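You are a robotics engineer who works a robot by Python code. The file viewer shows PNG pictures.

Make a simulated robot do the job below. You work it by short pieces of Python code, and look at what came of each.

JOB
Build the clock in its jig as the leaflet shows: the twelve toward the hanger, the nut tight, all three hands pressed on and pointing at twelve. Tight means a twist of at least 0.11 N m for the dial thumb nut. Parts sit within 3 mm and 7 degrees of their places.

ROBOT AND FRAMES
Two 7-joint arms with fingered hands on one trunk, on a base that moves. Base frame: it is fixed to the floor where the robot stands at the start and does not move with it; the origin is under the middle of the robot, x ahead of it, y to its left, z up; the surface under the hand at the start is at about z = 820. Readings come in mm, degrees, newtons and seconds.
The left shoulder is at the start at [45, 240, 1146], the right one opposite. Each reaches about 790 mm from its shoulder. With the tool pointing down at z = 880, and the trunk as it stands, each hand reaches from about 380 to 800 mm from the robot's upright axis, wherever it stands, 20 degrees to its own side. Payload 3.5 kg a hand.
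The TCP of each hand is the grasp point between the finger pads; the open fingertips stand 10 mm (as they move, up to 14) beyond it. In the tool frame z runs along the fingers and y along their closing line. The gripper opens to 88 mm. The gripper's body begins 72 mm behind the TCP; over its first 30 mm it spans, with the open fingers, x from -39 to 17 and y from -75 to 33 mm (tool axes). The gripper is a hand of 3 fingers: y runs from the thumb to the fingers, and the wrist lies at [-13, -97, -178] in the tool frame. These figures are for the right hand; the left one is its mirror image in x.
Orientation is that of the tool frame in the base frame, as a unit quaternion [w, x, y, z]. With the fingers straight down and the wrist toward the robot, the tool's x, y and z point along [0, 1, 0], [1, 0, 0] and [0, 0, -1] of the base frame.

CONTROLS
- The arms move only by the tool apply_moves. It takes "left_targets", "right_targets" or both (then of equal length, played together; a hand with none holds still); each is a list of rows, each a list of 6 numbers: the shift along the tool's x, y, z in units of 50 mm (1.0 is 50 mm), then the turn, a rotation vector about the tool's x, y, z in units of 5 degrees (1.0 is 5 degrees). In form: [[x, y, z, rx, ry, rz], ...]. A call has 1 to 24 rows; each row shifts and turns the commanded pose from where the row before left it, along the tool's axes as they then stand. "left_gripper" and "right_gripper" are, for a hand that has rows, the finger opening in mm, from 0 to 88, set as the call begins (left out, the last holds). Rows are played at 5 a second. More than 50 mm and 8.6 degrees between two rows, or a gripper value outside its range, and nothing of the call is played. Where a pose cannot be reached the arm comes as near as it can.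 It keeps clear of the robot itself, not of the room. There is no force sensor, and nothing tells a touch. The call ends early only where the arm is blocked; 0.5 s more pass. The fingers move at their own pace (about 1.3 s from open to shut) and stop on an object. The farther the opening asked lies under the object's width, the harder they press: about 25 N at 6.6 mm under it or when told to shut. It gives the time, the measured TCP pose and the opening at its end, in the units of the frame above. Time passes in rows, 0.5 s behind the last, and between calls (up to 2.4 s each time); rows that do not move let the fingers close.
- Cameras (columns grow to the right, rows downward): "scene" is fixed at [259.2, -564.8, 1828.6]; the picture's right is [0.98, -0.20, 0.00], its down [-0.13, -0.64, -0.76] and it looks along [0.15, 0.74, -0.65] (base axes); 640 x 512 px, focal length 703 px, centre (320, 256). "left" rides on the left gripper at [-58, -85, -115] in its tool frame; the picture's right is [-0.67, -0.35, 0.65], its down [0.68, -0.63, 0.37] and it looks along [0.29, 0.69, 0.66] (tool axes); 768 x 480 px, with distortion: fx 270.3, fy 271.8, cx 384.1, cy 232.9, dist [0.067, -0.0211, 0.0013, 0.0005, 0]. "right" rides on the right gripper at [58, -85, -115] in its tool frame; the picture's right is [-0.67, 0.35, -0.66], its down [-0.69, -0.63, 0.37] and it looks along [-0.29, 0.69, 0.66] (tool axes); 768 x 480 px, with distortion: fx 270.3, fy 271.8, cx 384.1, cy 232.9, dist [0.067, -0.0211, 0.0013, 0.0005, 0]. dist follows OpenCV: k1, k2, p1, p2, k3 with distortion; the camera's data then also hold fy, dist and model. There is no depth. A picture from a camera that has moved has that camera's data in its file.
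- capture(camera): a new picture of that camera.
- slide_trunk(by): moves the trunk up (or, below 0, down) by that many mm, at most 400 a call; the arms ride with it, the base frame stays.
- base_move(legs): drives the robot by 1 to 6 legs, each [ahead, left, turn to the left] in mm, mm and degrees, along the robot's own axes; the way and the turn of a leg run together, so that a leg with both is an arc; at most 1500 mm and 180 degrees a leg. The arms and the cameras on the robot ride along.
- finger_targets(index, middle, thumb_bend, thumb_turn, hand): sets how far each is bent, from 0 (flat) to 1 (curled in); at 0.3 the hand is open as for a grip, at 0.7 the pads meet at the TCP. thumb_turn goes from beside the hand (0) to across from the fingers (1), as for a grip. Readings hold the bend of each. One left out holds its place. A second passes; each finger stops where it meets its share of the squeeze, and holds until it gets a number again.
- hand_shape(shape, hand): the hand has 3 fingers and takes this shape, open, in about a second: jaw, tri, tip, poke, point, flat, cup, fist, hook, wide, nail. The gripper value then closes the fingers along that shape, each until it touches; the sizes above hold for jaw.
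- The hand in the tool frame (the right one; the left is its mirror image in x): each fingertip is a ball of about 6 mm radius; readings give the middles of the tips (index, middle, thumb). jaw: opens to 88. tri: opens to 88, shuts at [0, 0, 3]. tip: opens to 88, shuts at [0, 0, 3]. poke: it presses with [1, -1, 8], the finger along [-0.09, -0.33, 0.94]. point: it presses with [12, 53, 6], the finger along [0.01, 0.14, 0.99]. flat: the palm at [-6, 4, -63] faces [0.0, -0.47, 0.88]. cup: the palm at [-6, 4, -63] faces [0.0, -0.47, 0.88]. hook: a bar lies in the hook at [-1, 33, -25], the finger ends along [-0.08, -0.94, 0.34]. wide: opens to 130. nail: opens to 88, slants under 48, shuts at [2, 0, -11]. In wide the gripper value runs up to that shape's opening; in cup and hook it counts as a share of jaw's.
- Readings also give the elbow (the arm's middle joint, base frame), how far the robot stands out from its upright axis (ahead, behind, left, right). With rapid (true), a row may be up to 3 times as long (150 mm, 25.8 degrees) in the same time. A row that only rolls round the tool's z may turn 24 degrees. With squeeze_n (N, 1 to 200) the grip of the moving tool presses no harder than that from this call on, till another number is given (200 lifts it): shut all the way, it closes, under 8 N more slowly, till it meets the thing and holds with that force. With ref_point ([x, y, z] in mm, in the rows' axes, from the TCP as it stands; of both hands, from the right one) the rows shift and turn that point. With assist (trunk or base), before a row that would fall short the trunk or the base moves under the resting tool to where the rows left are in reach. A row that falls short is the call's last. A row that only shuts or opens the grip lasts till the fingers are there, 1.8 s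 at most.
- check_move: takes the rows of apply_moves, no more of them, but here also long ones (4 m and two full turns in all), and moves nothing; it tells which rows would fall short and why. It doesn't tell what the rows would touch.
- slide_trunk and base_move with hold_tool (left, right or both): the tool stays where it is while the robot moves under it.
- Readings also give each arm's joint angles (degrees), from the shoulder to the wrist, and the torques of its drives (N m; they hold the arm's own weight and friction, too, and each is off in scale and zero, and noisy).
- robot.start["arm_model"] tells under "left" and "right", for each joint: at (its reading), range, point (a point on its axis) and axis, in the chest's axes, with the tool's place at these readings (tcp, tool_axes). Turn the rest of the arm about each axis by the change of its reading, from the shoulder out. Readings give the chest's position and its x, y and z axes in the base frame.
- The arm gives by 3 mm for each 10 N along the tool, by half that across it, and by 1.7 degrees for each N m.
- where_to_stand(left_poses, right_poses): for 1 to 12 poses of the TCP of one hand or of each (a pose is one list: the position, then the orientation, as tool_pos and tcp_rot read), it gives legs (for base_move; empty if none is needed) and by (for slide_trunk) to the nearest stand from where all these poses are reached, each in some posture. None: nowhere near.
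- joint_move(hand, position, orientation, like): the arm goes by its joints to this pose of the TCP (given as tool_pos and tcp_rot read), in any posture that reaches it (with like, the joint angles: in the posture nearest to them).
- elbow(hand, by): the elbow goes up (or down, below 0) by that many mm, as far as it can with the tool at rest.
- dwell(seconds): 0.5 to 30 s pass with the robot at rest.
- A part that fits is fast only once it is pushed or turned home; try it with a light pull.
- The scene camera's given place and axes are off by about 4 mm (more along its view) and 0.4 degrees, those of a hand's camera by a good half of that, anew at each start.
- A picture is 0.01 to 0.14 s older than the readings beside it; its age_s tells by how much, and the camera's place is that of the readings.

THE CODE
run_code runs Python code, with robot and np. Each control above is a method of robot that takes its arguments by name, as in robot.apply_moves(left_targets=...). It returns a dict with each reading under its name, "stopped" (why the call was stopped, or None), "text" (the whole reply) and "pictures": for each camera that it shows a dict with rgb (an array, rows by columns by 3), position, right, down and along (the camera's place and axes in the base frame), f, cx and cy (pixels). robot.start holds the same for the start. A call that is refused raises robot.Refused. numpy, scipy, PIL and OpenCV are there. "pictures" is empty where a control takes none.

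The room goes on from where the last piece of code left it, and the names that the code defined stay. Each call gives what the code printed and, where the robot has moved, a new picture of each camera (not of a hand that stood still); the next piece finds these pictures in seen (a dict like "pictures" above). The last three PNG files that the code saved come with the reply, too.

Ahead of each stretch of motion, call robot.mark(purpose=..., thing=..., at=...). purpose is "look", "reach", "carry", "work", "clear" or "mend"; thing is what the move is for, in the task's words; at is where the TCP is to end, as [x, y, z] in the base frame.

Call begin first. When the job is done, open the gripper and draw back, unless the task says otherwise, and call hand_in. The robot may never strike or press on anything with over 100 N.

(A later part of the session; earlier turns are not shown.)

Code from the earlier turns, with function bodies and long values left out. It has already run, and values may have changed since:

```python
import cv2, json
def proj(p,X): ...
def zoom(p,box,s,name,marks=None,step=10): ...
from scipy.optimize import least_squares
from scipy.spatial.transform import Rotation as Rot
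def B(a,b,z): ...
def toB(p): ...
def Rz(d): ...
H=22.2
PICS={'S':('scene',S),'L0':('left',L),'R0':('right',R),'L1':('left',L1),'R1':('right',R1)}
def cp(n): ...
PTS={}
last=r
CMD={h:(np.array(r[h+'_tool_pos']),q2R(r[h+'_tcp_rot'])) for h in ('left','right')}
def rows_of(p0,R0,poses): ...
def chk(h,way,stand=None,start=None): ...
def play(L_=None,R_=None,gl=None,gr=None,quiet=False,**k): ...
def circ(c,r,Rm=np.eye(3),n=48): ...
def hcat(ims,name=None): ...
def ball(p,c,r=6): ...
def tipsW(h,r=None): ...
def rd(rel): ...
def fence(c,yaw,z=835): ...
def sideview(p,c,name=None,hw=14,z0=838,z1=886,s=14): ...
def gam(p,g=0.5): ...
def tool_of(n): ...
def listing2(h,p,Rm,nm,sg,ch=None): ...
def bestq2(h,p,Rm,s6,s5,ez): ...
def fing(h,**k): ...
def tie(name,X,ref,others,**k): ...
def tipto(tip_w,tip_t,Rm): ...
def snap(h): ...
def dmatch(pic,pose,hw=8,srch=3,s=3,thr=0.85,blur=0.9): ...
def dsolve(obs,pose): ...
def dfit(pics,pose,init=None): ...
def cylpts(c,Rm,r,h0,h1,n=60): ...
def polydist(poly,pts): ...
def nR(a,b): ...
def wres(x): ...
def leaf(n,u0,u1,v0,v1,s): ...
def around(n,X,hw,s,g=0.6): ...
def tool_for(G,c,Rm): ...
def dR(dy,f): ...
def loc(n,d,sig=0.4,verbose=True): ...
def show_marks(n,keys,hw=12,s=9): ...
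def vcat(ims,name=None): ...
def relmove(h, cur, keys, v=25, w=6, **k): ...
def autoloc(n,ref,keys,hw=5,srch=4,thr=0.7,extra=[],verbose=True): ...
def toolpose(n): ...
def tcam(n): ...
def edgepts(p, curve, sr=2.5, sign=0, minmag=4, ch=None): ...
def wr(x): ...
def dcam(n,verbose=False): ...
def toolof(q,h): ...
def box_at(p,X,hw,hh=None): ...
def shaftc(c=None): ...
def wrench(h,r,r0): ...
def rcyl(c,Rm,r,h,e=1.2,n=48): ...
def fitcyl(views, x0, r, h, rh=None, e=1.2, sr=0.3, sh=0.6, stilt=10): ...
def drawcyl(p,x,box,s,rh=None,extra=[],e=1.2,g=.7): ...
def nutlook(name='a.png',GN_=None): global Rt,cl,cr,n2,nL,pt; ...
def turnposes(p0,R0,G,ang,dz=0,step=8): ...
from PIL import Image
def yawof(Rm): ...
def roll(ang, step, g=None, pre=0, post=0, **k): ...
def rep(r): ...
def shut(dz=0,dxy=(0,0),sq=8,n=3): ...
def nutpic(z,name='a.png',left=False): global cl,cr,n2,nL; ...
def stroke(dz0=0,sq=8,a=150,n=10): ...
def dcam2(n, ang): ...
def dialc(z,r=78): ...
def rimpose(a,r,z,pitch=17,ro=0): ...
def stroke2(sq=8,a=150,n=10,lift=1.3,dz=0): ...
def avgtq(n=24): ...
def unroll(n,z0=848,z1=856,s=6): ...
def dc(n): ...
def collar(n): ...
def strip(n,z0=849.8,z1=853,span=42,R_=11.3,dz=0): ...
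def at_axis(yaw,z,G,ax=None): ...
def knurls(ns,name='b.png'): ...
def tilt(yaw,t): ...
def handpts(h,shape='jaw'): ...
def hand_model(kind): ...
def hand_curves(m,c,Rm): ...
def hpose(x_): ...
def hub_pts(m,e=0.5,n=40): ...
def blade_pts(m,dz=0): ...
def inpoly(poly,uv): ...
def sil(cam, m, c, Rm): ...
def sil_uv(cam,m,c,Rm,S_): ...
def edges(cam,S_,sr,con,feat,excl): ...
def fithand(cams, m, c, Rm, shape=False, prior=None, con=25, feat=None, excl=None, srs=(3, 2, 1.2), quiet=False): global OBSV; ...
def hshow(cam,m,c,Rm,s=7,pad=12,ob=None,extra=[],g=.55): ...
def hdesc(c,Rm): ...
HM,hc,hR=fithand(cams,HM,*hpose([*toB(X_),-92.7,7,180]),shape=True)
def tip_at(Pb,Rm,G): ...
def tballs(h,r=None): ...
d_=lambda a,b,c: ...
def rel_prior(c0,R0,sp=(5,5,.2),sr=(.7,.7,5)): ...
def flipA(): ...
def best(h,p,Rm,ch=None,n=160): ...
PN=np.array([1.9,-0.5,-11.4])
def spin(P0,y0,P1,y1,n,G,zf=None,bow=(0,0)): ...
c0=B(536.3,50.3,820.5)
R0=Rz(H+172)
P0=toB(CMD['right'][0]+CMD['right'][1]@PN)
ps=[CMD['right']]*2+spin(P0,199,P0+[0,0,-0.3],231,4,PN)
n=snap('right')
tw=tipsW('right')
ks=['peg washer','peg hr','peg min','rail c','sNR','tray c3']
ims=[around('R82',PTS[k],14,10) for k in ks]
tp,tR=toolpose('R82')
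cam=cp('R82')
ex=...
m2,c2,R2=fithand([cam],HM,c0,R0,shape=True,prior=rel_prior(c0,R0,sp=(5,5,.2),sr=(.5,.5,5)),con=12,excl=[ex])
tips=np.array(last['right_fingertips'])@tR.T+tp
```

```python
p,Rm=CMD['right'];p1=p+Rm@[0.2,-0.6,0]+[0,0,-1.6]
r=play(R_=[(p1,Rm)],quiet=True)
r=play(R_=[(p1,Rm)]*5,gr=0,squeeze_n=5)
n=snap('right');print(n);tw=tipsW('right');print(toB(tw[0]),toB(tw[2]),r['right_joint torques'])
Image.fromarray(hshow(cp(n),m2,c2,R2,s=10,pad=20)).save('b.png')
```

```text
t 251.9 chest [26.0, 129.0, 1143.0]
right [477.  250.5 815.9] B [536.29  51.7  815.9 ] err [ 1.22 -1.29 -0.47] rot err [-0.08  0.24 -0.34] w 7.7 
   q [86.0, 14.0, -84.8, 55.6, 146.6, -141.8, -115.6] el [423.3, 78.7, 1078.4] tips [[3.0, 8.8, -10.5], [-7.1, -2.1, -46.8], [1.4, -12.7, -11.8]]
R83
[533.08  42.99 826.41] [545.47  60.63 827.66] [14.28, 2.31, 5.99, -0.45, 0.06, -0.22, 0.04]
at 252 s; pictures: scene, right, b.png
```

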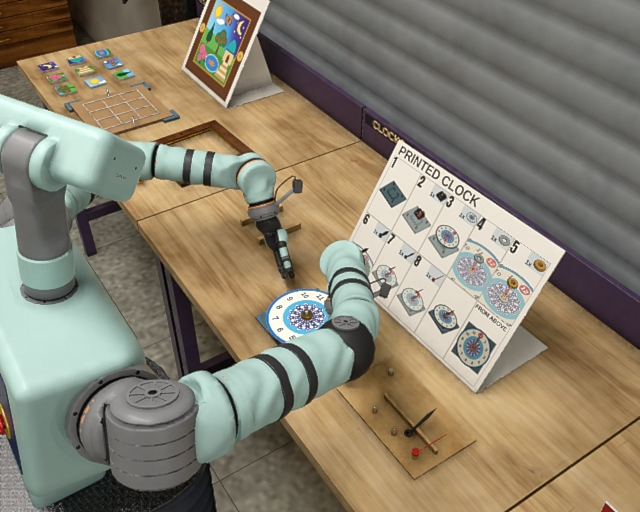

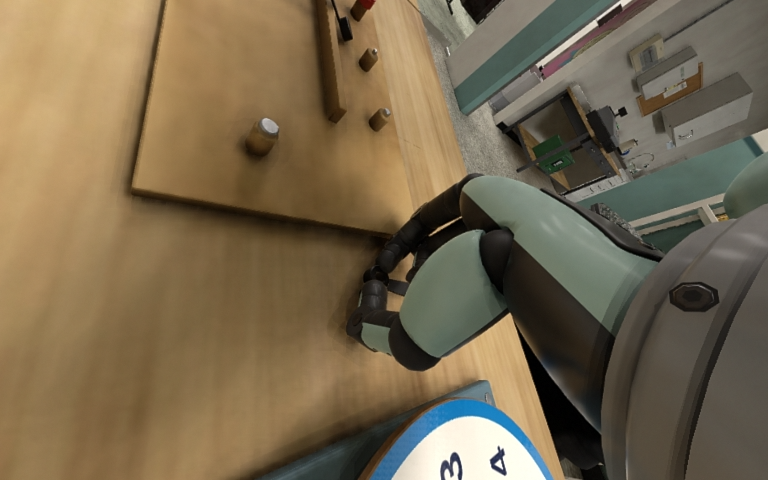

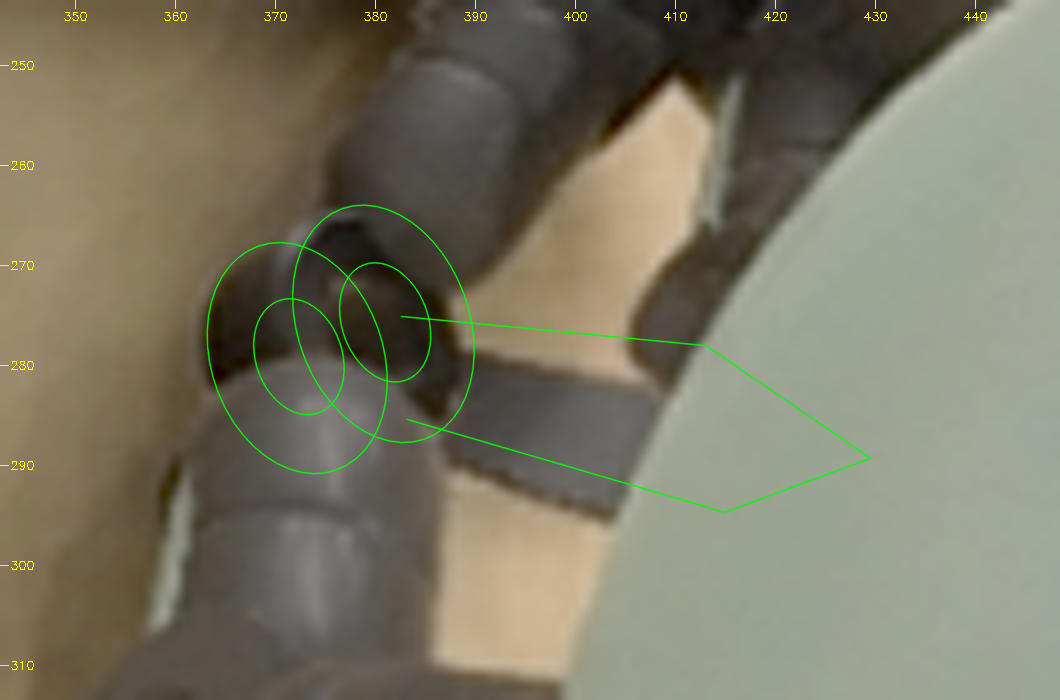

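```python
def track(n0,n1,keys,hw=9,sr=9):
    # follow landmarks from a localised picture into a near one by template matching
    a=PICS[n0][1]['rgb'].astype(np.float32);b=PICS[n1][1]['rgb'].astype(np.float32);out=[]
    for k in keys:
        u0=proj(cp(n0),PTS[k])[0];u1=proj(cp(n1),PTS[k])[0]
        S=4;T=cv2.resize(cv2.getRectSubPix(a,(2*hw+1,2*hw+1),tuple(map(float,u0))),None,fx=S,fy=S,interpolation=cv2.INTER_CUBIC)
        W_=cv2.resize(cv2.getRectSubPix(b,(2*(hw+sr)+1,2*(hw+sr)+1),tuple(map(float,u1))),None,fx=S,fy=S,interpolation=cv2.INTER_CUBIC)
        m=cv2.matchTemplate(W_,T,cv2.TM_CCOEFF_NORMED);_,mx,_,l=cv2.minMaxLoc(m)
        if mx>.85: out.append((k,tuple(u1+np.array(l)/S-sr)))
    return out
d=track('R82','R83',['peg washer','peg hr','peg min','rail c','sNR','tray c3']);print(d)
loc('R83',d)
tp,tR=toolpose('R83');print('tool',toB(tp),'PN',toB(tp+tR@PN),yawof(tR))
cam=cp('R83')
ex=[[(362,282),(368,279),(378,278),(386,287),(386,310),(355,310)],[(375,264),(379,255),(400,255),(390,273),(385,274)],[(405,268),(412,265),(440,280),(440,310),(402,298),(408,284)]]
HM2=dict(m2);HM2['zb']=1.0
m3,c3,R3=fithand([cam],HM2,c2,Rz(H+168),prior=rel_prior(c2,Rz(H+168),sp=(5,5,.2),sr=(1,1,5)),con=12,excl=[ex])
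print(hdesc(c3,R3));print('hub in tool',tR.T@(c3-tp))
tips=np.array(last['right_fingertips'])@tR.T+tp;print([toB(t) for t in tips])
Image.fromarray(hshow(cam,m3,c3,R3,s=12,pad=20,ob=OBSV[0],extra=[ball(cam,tips[0],6),ball(cam,tips[2],6)] if 0 else [])).save('b.png')
```

```text
[('peg washer', (np.float64(268.4047647026809), np.float64(125.03187483159095))), ('peg hr', (np.float64(387.20674258266104), np.float64(110.68460289871238))), ('peg min', (np.float64(374.6885367063291), np.float64(50.66654866272708))), ('rail c', (np.float64(347.1029265268695), np.float64(110.51895604898363))), ('sNR', (np.float64(488.0164393735176), np.float64(398.2344982900945))), ('tray c3', (np.float64(131.91202220378165), np.float64(188.01579153000947)))]
R83 PE [-0.16  0.56  1.48  0.04 -0.01 -0.14] res [0.12 0.15 0.2  0.05 0.08 0.12]
tool [535.5   52.14 815.13] PN [537.36  51.34 826.52] -129.0795297076783
n [27] rms 0.19 sd [0.17 0.19 0.2  0.95 0.93 0.64] 
foot [538.38  52.51 820.47] heading 168.5 blade rise 0.2 axis [ 0. -0.  1.]
hub in tool [ 1.98 -2.08 -5.35]
[array([532.35,  43.42, 825.66]), array([531.6 ,  58.26, 861.96]), array([544.67,  61.12, 826.88])]
at 252 s; pictures: b.png
```

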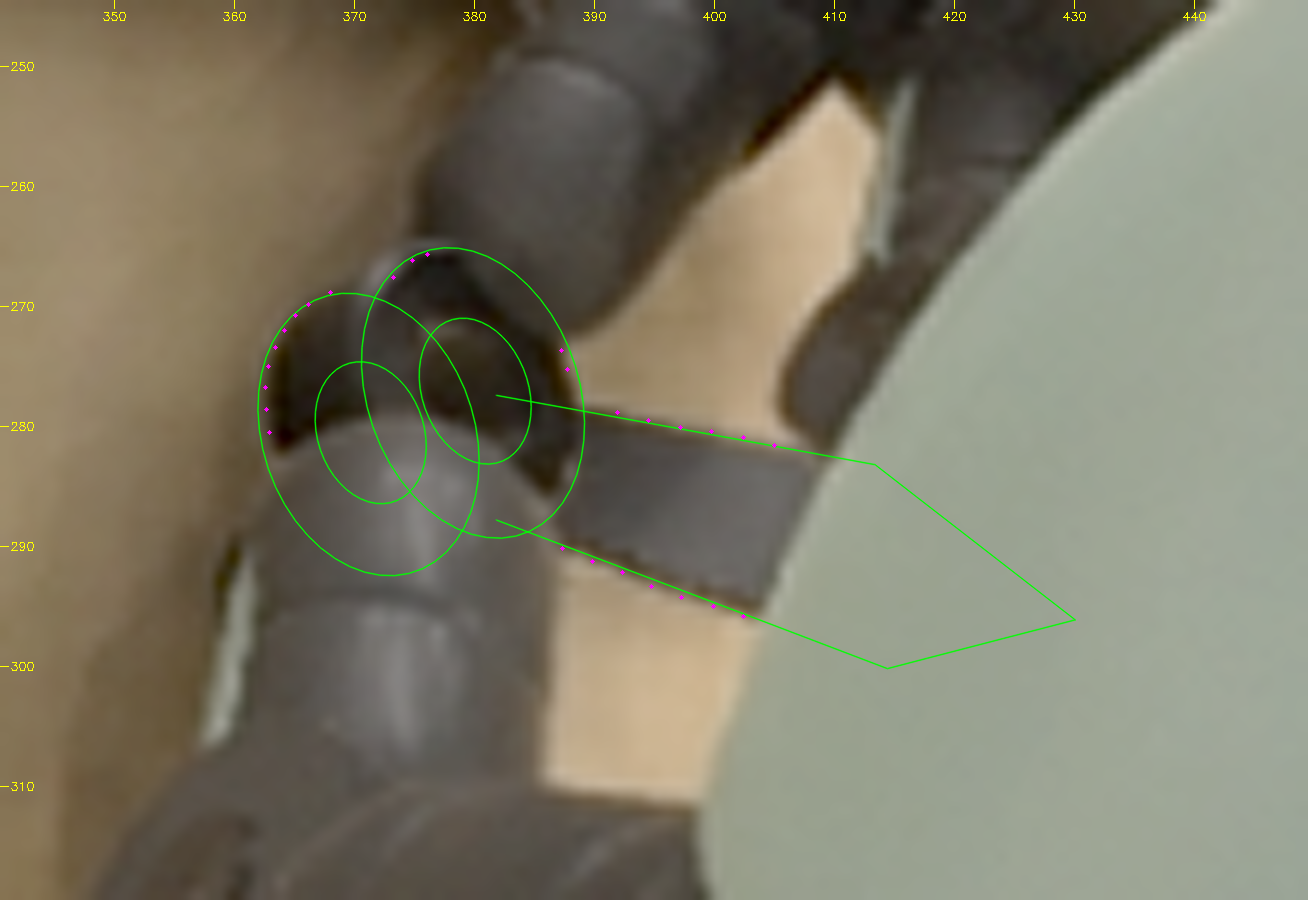

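```python
robot.mark(purpose='carry',thing='hour hand',at=B(538.3,185.9,850).tolist())
p,Rm=CMD['right']
r=play(R_=[(p+[0,0,z],Rm) for z in (3,9,17)])
n=snap('right');print(n)
Gh=(tR.T@(c3-tp),tR.T@R3)
Image.fromarray(hshow(tcam(n),HM2,*Gh,s=12,pad=20)).save('b.png')
```

```text
t 252.9 chest [26.0, 129.1, 1143.0]
right [475.4 250.  833. ] B [534.62  51.84 833.  ] err [-0.38 -1.79 -0.37] rot err [-0.08  0.24 -0.34] w 7.7 
   q [88.3, 15.5, -85.7, 58.1, 150.1, -142.6, -113.8] el [427.3, 74.4, 1095.3] tips [[3.0, 8.8, -10.5], [-7.2, -1.4, -46.5], [1.4, -12.7, -11.8]]
R84
at 253 s; pictures: scene, right, b.png
```

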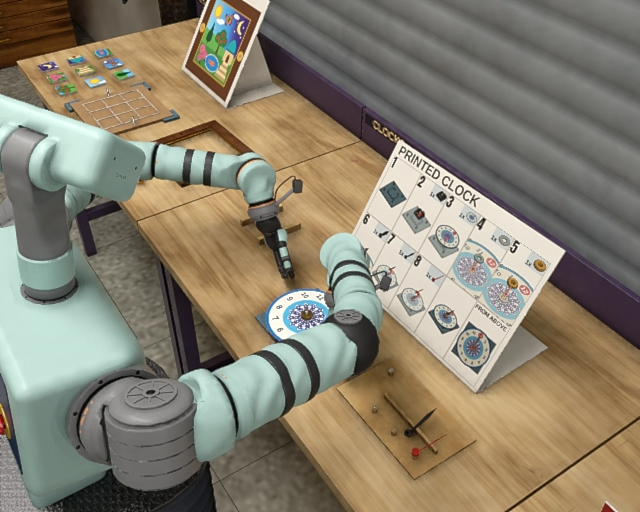

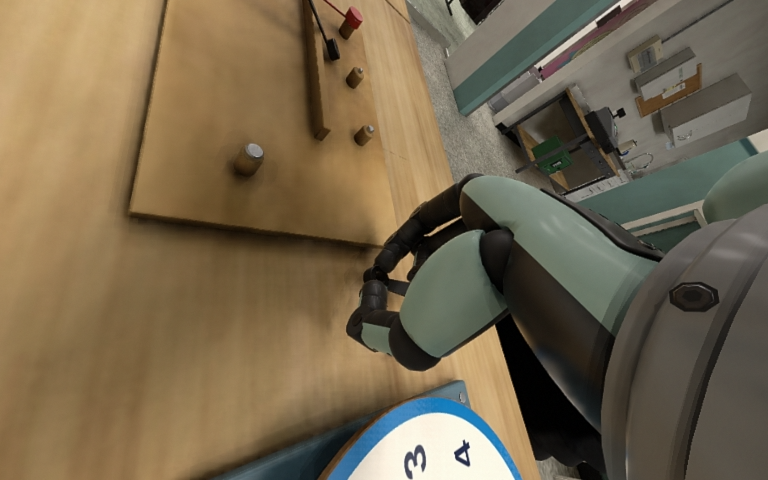

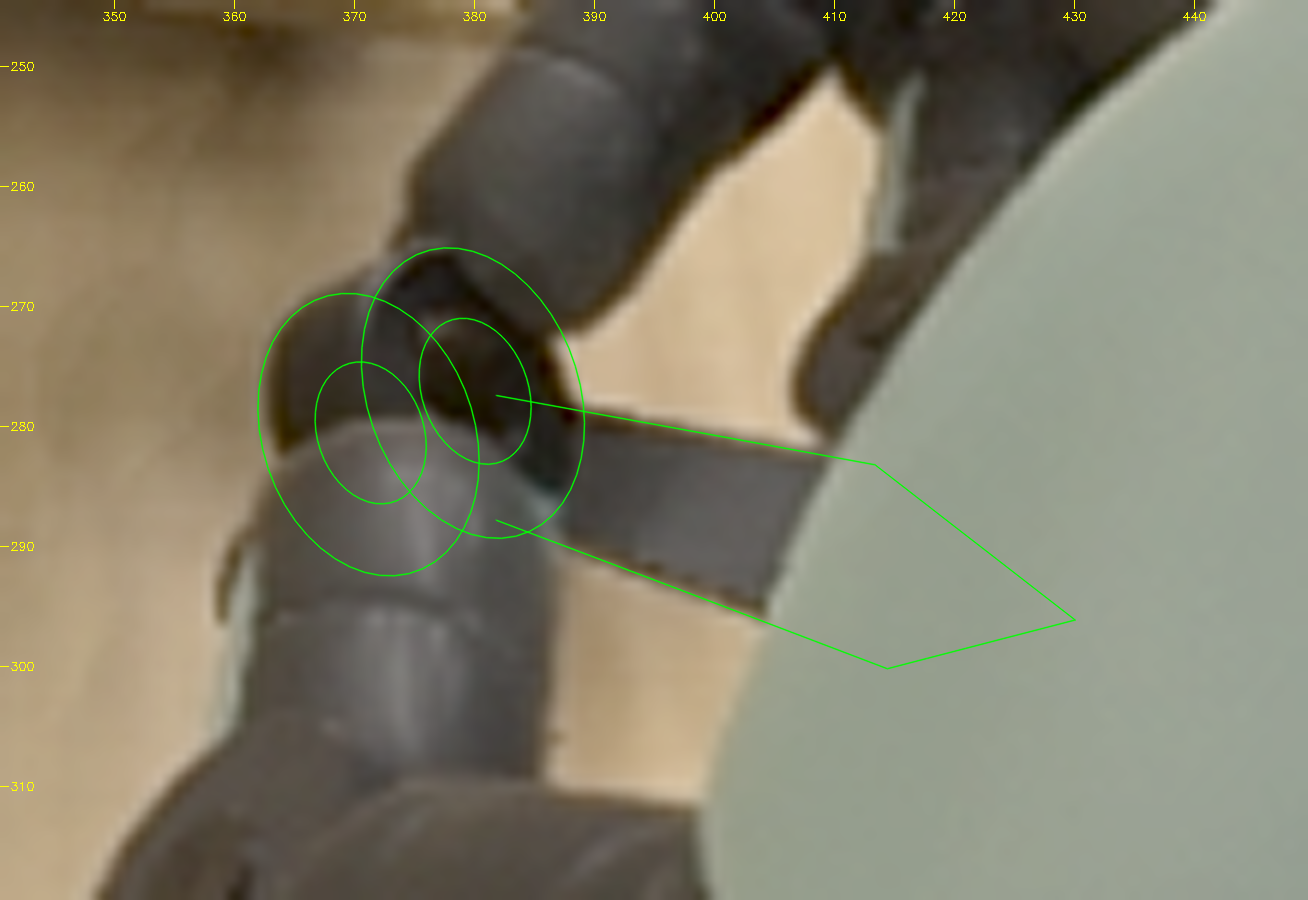

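```python
print('left tips',[toB(t) for t in tipsW('left')],'tool',toB(CMD['left'][0]),yawof(CMD['left'][1]),toB(CMD['left'][1][:,2]))
Gf=Gh[0].copy();print(Gf,hdesc(np.zeros(3),rd(62.4)@Gh[1]))
P0=toB(CMD['right'][0]+CMD['right'][1]@Gf);print(P0)
zf=lambda s:P0[2]+(886-P0[2])*(1-(1-min(1,s/.62))**2)
def carry(P0,y0,P1,y1,n,G,zf,lag=0.15):
    out=[]
    for i in range(1,n+1):
        s=i/n;e=.6*s+.4*s*s*(3-2*s);u=np.clip((s-lag)/(1-lag),0,1);u=u*u*(3-2*u)
        P_=np.array(P0)*(1-u)+np.array(P1)*u;P_[2]=zf(s);out.append(tip_at(P_,rd(y0+(y1-y0)*e),G))
    return out
ps=carry(P0,231,[538.3,186.2,886],62.4,23,Gf,zf)
for p,Rm in ps[::2]:
    f=toB(p+Rm@Gf);print(f.round(0),round(yawof(Rm)%360),toB(p+Rm@(Gf+Gh[1]@[45.5,0,1])).round(0))
print(np.abs(np.array(rows_of(*CMD['right'],ps))).max(0))
chk('right',ps)
p,Rm=ps[-1]
for nm,g in (('knuckle',[10,62,-60]),('idx',[5,40,-25]),('cam',[58,-85,-115]),('wrist',[-13,-97,-178])):print(nm,toB(p+Rm@np.array(g)))
pl,Rl=CMD['left']
for nm,g in (('Lthumb kn',[0,-57,-30]),('Lcam',[-58,-85,-115]),('Lwrist',[13,-97,-178])):print(nm,toB(pl+Rl@np.array(g)))
```

```text
left tips [array([572.42, 293.26, 858.  ]), array([557.93, 295.92, 861.38]), array([558.28, 284.05, 891.05])] tool [562.53 290.45 879.2 ] 55.58642305253133 [-0.21 -0.91 -0.36]
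[ 1.98 -2.08 -5.35] foot [0. 0. 0.] heading -0.0 blade rise -0.2 axis [0. 0. 1.]
[538.5   53.73 838.72]
[538.  54. 845.] 226 [495.  66. 846.]
[538.  54. 857.] 215 [498.  75. 857.]
[538.  56. 866.] 201 [504.  86. 867.]
[538.  65. 874.] 185 [514. 103. 875.]
[538.  80. 880.] 169 [526. 123. 880.]
[538.  98. 884.] 151 [539. 143. 884.]
[538. 118. 886.] 134 [553. 161. 887.]
[538. 138. 886.] 116 [565. 175. 887.]
[538. 156. 886.] 100 [574. 184. 887.]
[538. 172. 886.] 85 [580. 190. 887.]
[538. 182. 886.] 73 [583. 190. 887.]
[538. 186. 886.] 62 [584. 186. 887.]
[0.18 0.17 0.13 0.   0.   1.76]
every row is in reach
right fingertips at the last pose, as now bent (base frame): [[428.0, 386.0, 889.0], [437.0, 374.0, 926.0], [427.0, 365.0, 891.0]]
knuckle [560.88 246.7  940.65]
idx [555.12 224.89 905.65]
cam [450.24 138.67 995.65]
wrist [ 507.6    95.14 1058.65]
Lthumb kn [556.55 299.81 942.65]
Lcam [ 623.68  352.59 1006.53]
Lwrist [ 566.62  425.39 1030.98]
at 253 s; pictures: scene
```

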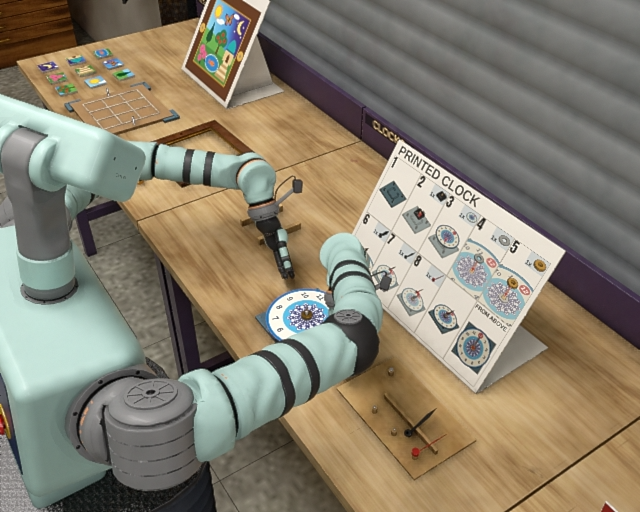

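```python
ps=carry(P0,231,[538.3,186.2,885],62.4,24,Gf,lambda s:P0[2]+(885-P0[2])*(1-(1-min(1,s/.62))**2))
print(np.abs(np.array(rows_of(*CMD['right'],ps))).max(0))
r=play(R_=ps)
nr=snap('right');nl=snap('left');print(nr,nl)
Image.fromarray(hshow(tcam(nr),HM2,*Gh,s=10,pad=30)).save('a.png')
Image.fromarray(around(nl,B(545,187,875),50,10)).save('b.png')
```

```text
[0.17 0.16 0.12 0.   0.   1.68]
t 258.2 chest [25.9, 129.2, 1144.4]
right [428.8 376.1 878.3] B [539.12 186.2  878.3 ] err [-1.41 -1.57 -1.35] rot err [ 0.02  0.34 -0.22] w 5.2 
   q [86.4, 32.4, -80.9, 94.2, 81.1, -52.6, 39.1] el [464.1, -5.5, 1112.3] tips [[2.9, 7.2, -11.7], [-7.2, -1.4, -46.5], [3.1, -10.9, -10.6]]
R85 L48
at 258 s; pictures: scene, right, a.png, b.png
```

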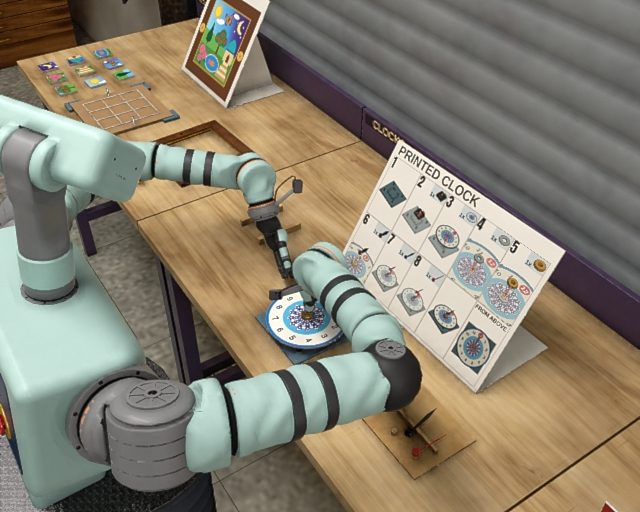

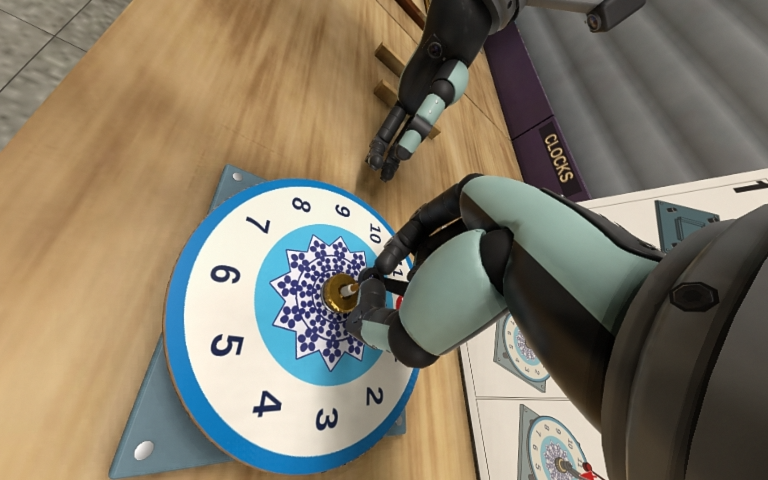

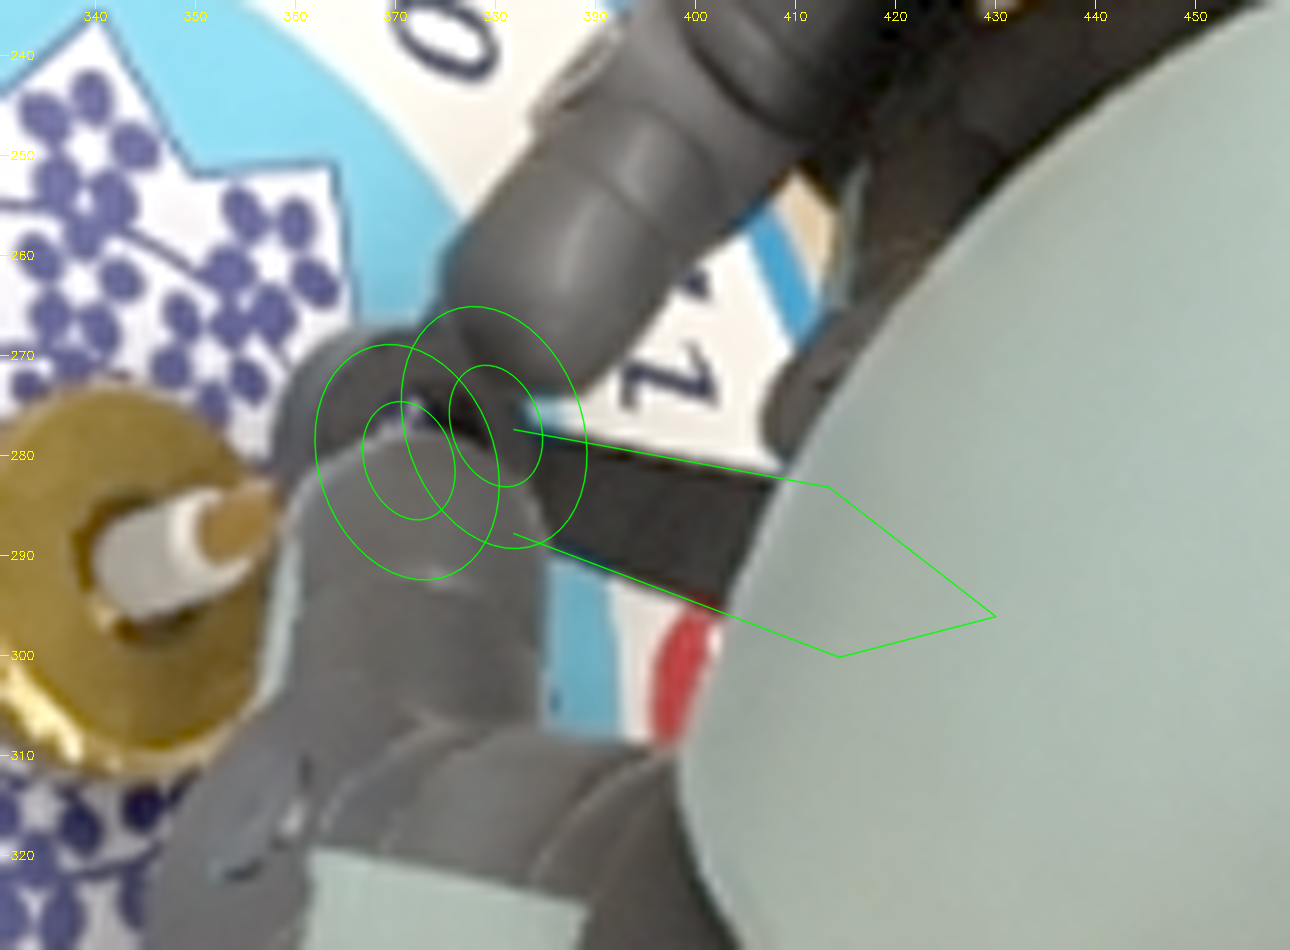

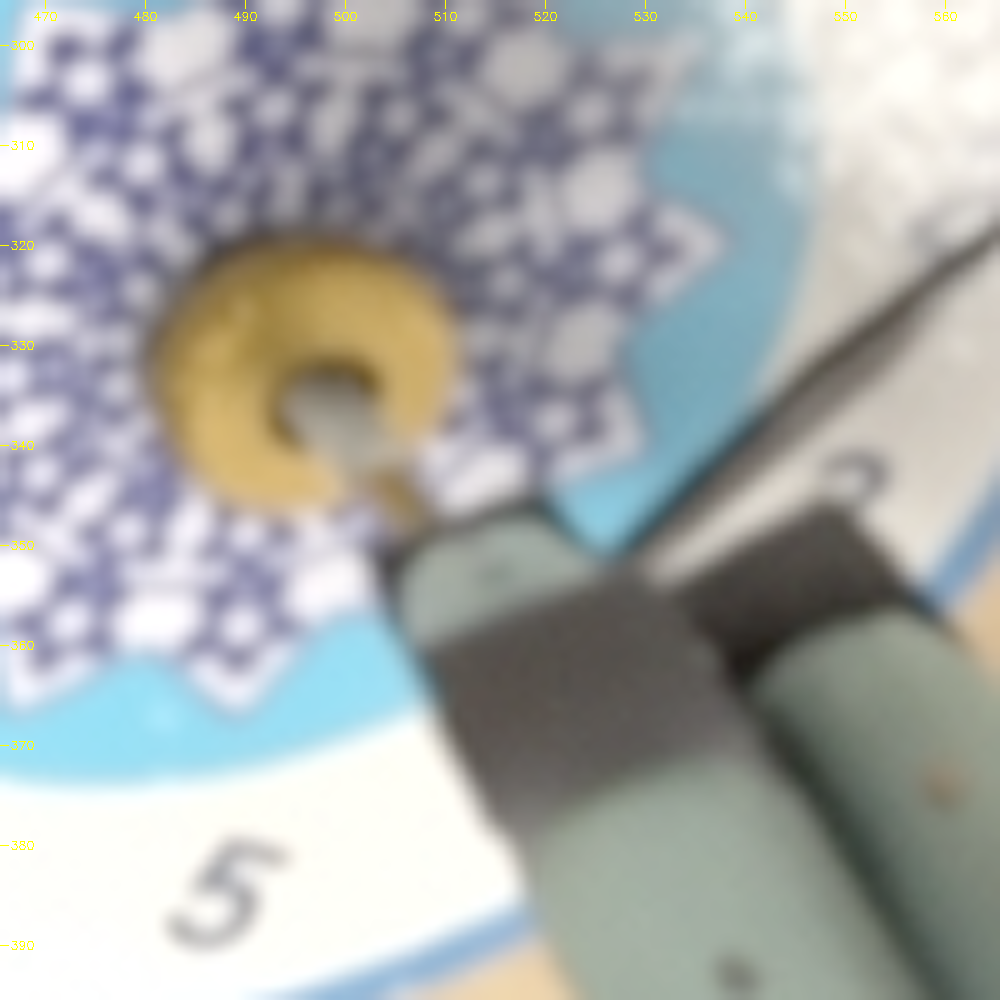

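```python
cR=dcam('R85');cL=dcam('L48')
tp,tR=toolof(cR,'right');print('tool',toB(tp),yawof(tR),toB(tR[:,2]))
ci,Ri=tp+tR@Gh[0],tR@Gh[1];print(hdesc(ci,Ri))
a=zoom(gam(cR,.45),(345,255,415,305),20,None)
Image.fromarray(a).save('a.png')
Image.fromarray(hshow(cL,HM2,ci,Ri,s=12,pad=14)).save('b.png')
```

```text
R85 dial seen at [538.07 186.14 848.75] twelve 0.70 tilt [-0.1   0.05] n 17 rms 0.13
L48 dial seen at [538.03 185.54 848.77] twelve 0.84 tilt [ 0.07 -0.15] n 16 rms 0.16
tool [540.19 187.77 877.39] 62.015648234735835 [-0.01  0.01 -1.  ]
foot [537.5  186.83 882.76] heading -0.4 blade rise -0.5 axis [ 0.01 -0.    1.  ]
at 258 s; pictures: a.png, b.png
```

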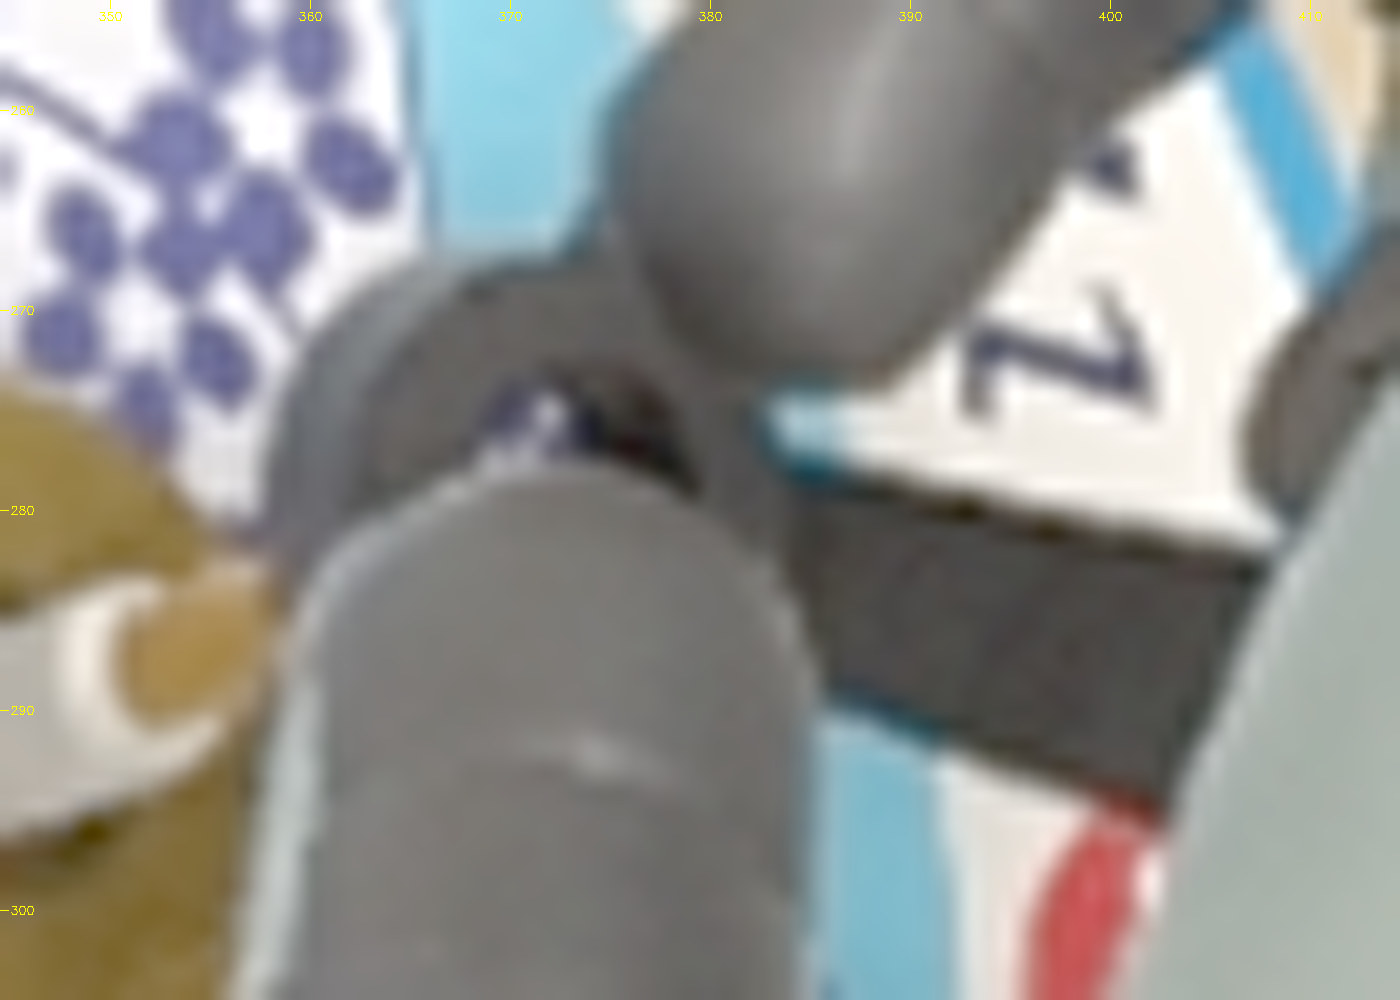

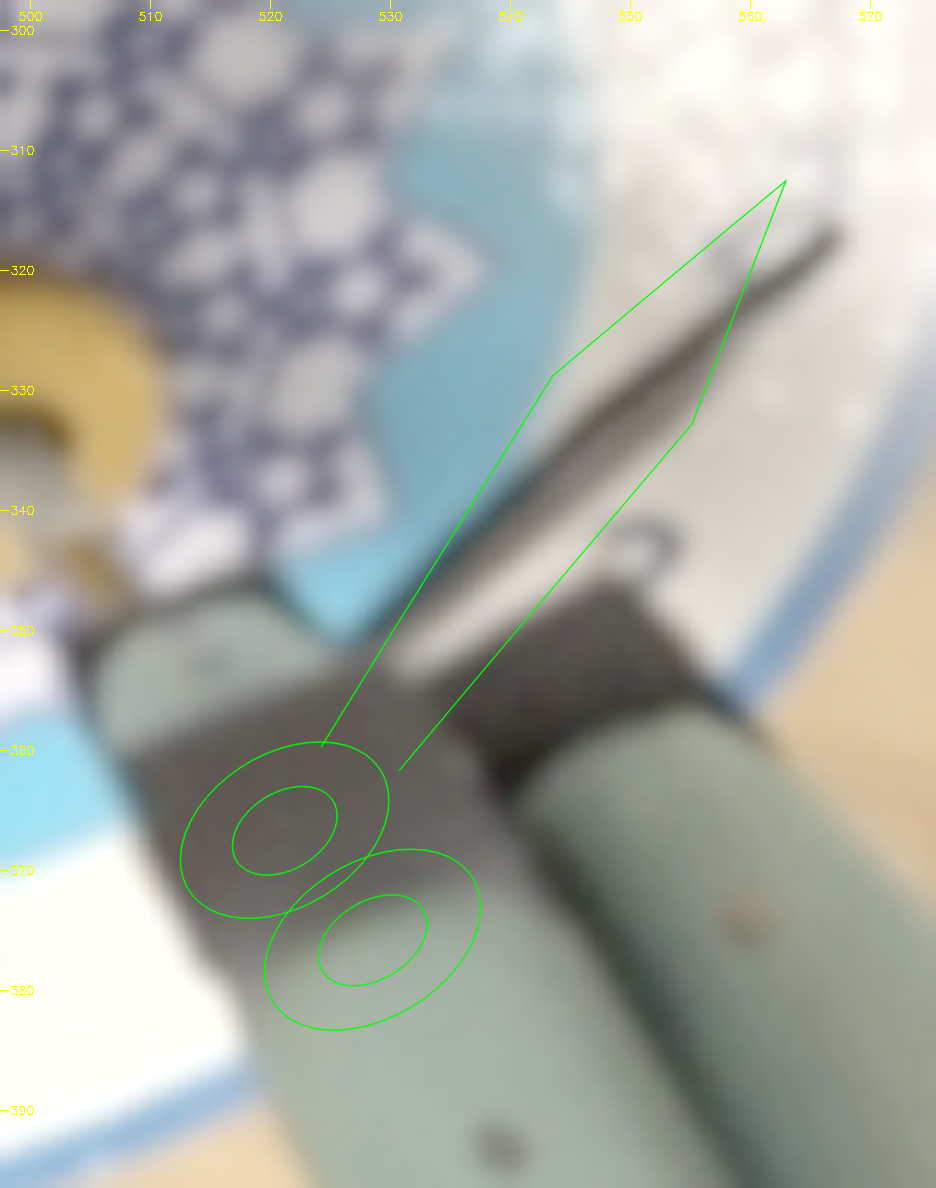

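```python
exR=[[(357,286),(361,281),(368,277),(376,276.5),(383,282),(386,290),(386,310),(355,310)],[(372,267),(375,255),(400,255),(391,273),(383,275),(378,272)],[(405,268),(412,265),(440,280),(440,310),(402,298),(408,284)]]
exL=[[(500,345),(520,344),(526,352),(533,356),(550,343),(580,380),(510,400)]]
# hand-picked points: bore's top edge, top face edge, blade tip in the left picture
def ptres(cam,curve,pts):
    uv=proj(cam,curve);out=[]
    for p_ in pts:
        a=uv[:-1];b=uv[1:];t=np.clip(((p_-a)*(b-a)).sum(1)/((b-a)**2).sum(1),0,1);out.append(np.linalg.norm(a+t[:,None]*(b-a)-p_,axis=1).min())
    return np.array(out)
top_edge=np.array([(362.6,277),(363.5,273),(366,269.7),(369.5,267.6)])
bore=np.array([(368,277),(369.5,274),(373,272.4),(376.5,273.7),(378.7,276.5)])
def pri(c,Rm):
    m=HM2
    return np.r_[ptres(cR,circ(c+Rm[:,2]*m['h'],m['r']-.3,Rm),top_edge)/.6,ptres(cR,circ(c+Rm[:,2]*m['h'],3.2,Rm),bore)/.6,(proj(cL,c+Rm@[45.5,0,1.0])[0]-[567.6,316.6])/.8,(c-ci)/6]
x0=np.zeros(6)
s=least_squares(lambda x:pri(ci+x[:3],Rot.from_rotvec(np.radians(x[3:])).as_matrix()@Ri),np.r_[0,0,-1,d_(15,-8,0)])
cc,RR=ci+s.x[:3],Rot.from_rotvec(np.radians(s.x[3:])).as_matrix()@Ri;print(hdesc(cc,RR),s.cost)
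m4,c4,R4=fithand([cR,cL],HM2,cc,RR,prior=pri,con=20,excl=[exR,exL])
print(hdesc(c4,R4),'top',toB(c4+R4[:,2]*HM2['h']))
Image.fromarray(hshow(cR,m4,c4,R4,s=14,pad=12,ob=OBSV[0])).save('a.png')
Image.fromarray(hshow(cL,m4,c4,R4,s=12,pad=12,ob=OBSV[1])).save('b.png')
tips=np.array(last['right_fingertips'])@tR.T+tp;print([toB(t) for t in tips]);print('tips in hub frame',(tips-c4)@R4)
```

```text
foot [539.15 188.5  877.4 ] heading 0.3 blade rise 12.8 axis [-0.22 -0.13  0.97] 1.2280020243643177
n [30, 40] rms 0.29 sd [0.1  0.12 0.12 0.54 0.36 0.34] 
foot [537.83 189.17 878.95] heading -4.6 blade rise 7.9 axis [-0.16 -0.4   0.9 ] top [536.73 186.38 885.25]
[array([541.07, 195.42, 889.13]), array([546.16, 182.89, 923.83]), array([532.4 , 179.54, 887.99])]
tips in hub frame [[ 4.11  9.91  6.18]
 [14.91 12.67 41.72]
 [-3.36 -5.2  12.87]]
at 258 s; pictures: a.png, b.png
```

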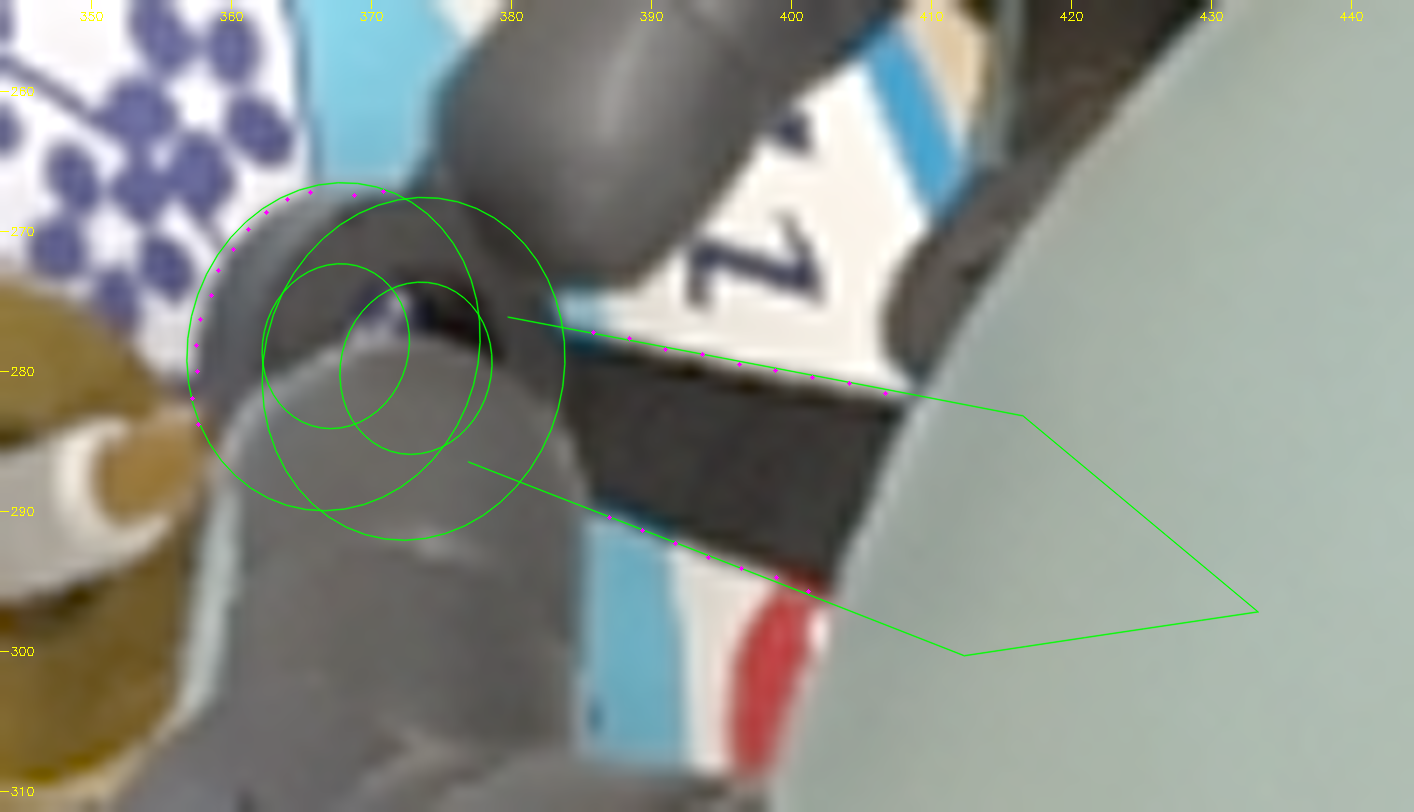

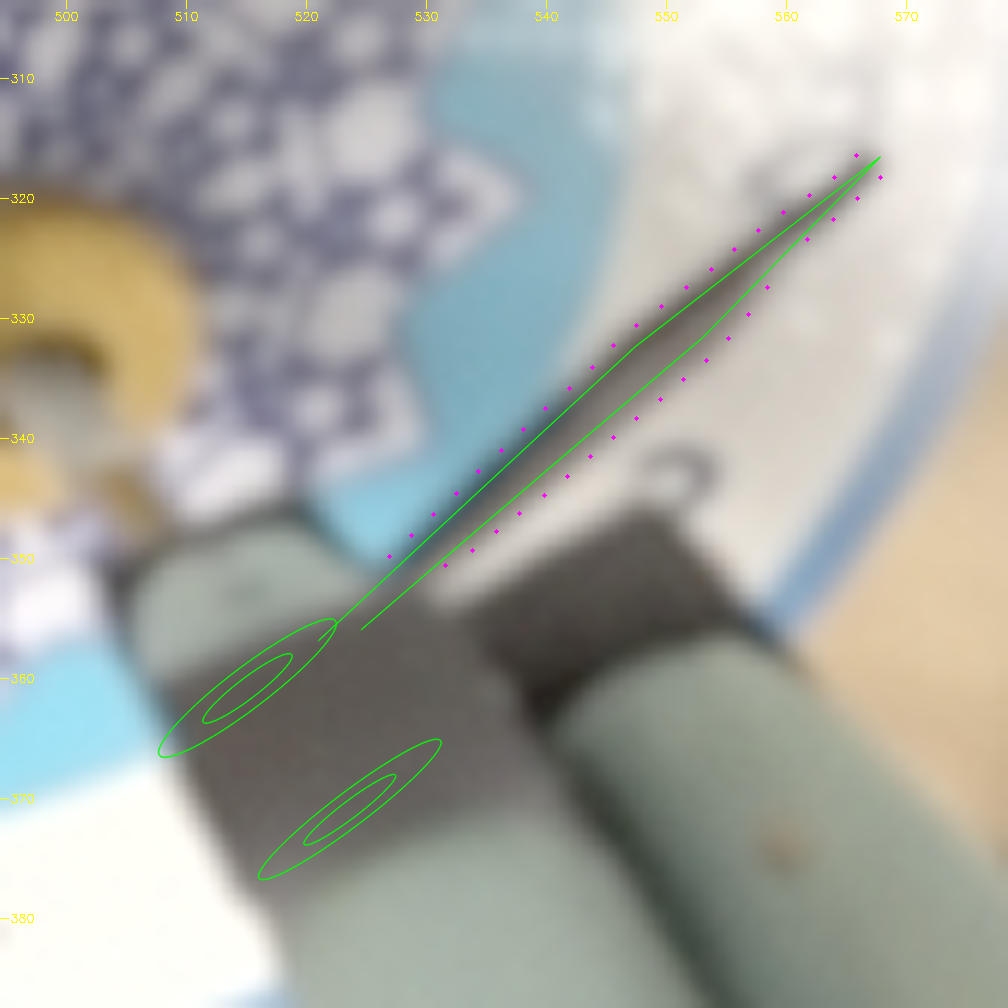

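```python
G4=(tR.T@(c4-tp),tR.T@R4);print(G4[0])
pc,Rc=CMD['right'];cur=(pc+Rc@G4[0],Rc@G4[1]);off=cur[0]-c4;Roff=cur[1]@R4.T;print('off',toB(off),np.degrees(Rot.from_matrix(Roff).as_rotvec()))
Rgoal=Rz(H+0.5);rv=Rot.from_matrix(Rgoal@R4.T).as_rotvec();print(np.degrees(np.linalg.norm(rv)))
keys=[((538.3,188.0,876.3),.14),((538.4,187.5,874),.42),((538.4,187.2,873),.72),((538.4,187.2,872.3),1.0)]
ps=[tool_for(G4,B(*P_)+off,Roff@Rot.from_rotvec(rv*f).as_matrix()@R4) for P_,f in keys]
print(np.abs(np.array(rows_of(*CMD['right'],ps))).round(2))
chk('right',ps)
p,Rm=ps[-1]
for nm,g in (('knuckle',[10,62,-60]),('idx',[5,40,-25]),('cam',[58,-85,-115]),('wrist',[-13,-97,-178])):print(nm,toB(p+Rm@np.array(g)))
print(best('right',p,Rm))
```

```text
[ 2.75  0.13 -1.53]
off [ 0.81 -0.65  2.23] [-0.17 -0.43  0.38]
25.666060787623714
[[0.02 0.02 0.05 0.71 0.1  0.09]
 [0.01 0.01 0.04 1.41 0.2  0.17]
 [0.   0.   0.02 1.51 0.21 0.19]
 [0.   0.   0.01 1.41 0.2  0.17]]
every row is in reach
right fingertips at the last pose, as now bent (base frame): [[428.0, 385.0, 879.0], [437.0, 392.0, 916.0], [427.0, 369.0, 887.0]]
knuckle [564.09 264.03 900.52]
idx [555.57 229.69 878.57]
cam [ 471.09  185.57 1010.67]
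wrist [ 539.72  172.89 1076.12]
40 [101, 17, -93, 71, 114, -71, 28] ez1160          | 17 [83, 13, -64, 70, -143, 98, 155] ez1070
at 258 s; pictures: scene
```

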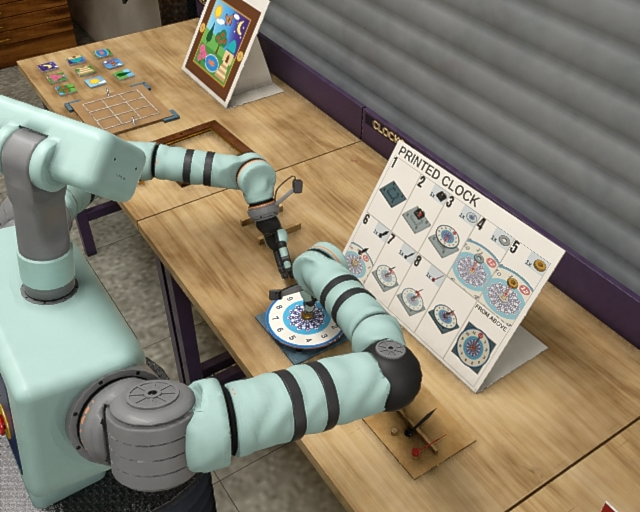

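```python
keys=[((538.3,188.0,876.4),.08),((538.4,187.6,874.6),.25),((538.4,187.2,873.6),.47),((538.4,187.2,873),.69),((538.4,187.2,872.6),.88),((538.4,187.2,872.3),1.0)]
ps=[tool_for(G4,B(*P_)+off,Roff@Rot.from_rotvec(rv*f).as_matrix()@R4) for P_,f in keys]
r=play(R_=ps)
nr=snap('right');nl=snap('left');print(nr,nl)
cR=dcam(nr);cL=dcam(nl)
tp,tR=toolof(cR,'right');ci,Ri=tp+tR@G4[0],tR@G4[1];print(hdesc(ci,Ri))
Image.fromarray(hshow(cR,HM2,ci,Ri,s=12,pad=20,extra=shaftc())).save('a.png')
Image.fromarray(hshow(cL,HM2,ci,Ri,s=11,pad=16,extra=shaftc())).save('b.png')
```

```text
t 259.7 chest [25.8, 128.5, 1144.1]
right [431.1 374.7 872.8] B [540.72 184.04 872.8 ] err [-0.44 -0.9  -0.54] rot err [-0.17  0.32  0.05] w 5.2 
   q [97.0, 17.8, -86.6, 72.4, 110.1, -77.3, 30.7] el [436.7, 82.9, 1141.6] tips [[2.9, 7.2, -11.7], [-7.2, -1.4, -46.5], [3.1, -10.9, -10.6]]
R86 L49
R86 dial seen at [539.02 185.23 849.2 ] twelve 0.76 tilt [-0.25  0.15] n 16 rms 0.08
L49 dial seen at [537.82 185.25 848.55] twelve 0.60 tilt [ 0.24 -0.03] n 11 rms 0.12
foot [539.   187.53 872.87] heading 0.6 blade rise -0.4 axis [0.01 0.   1.  ]
at 260 s; pictures: scene, right, a.png, b.png
```

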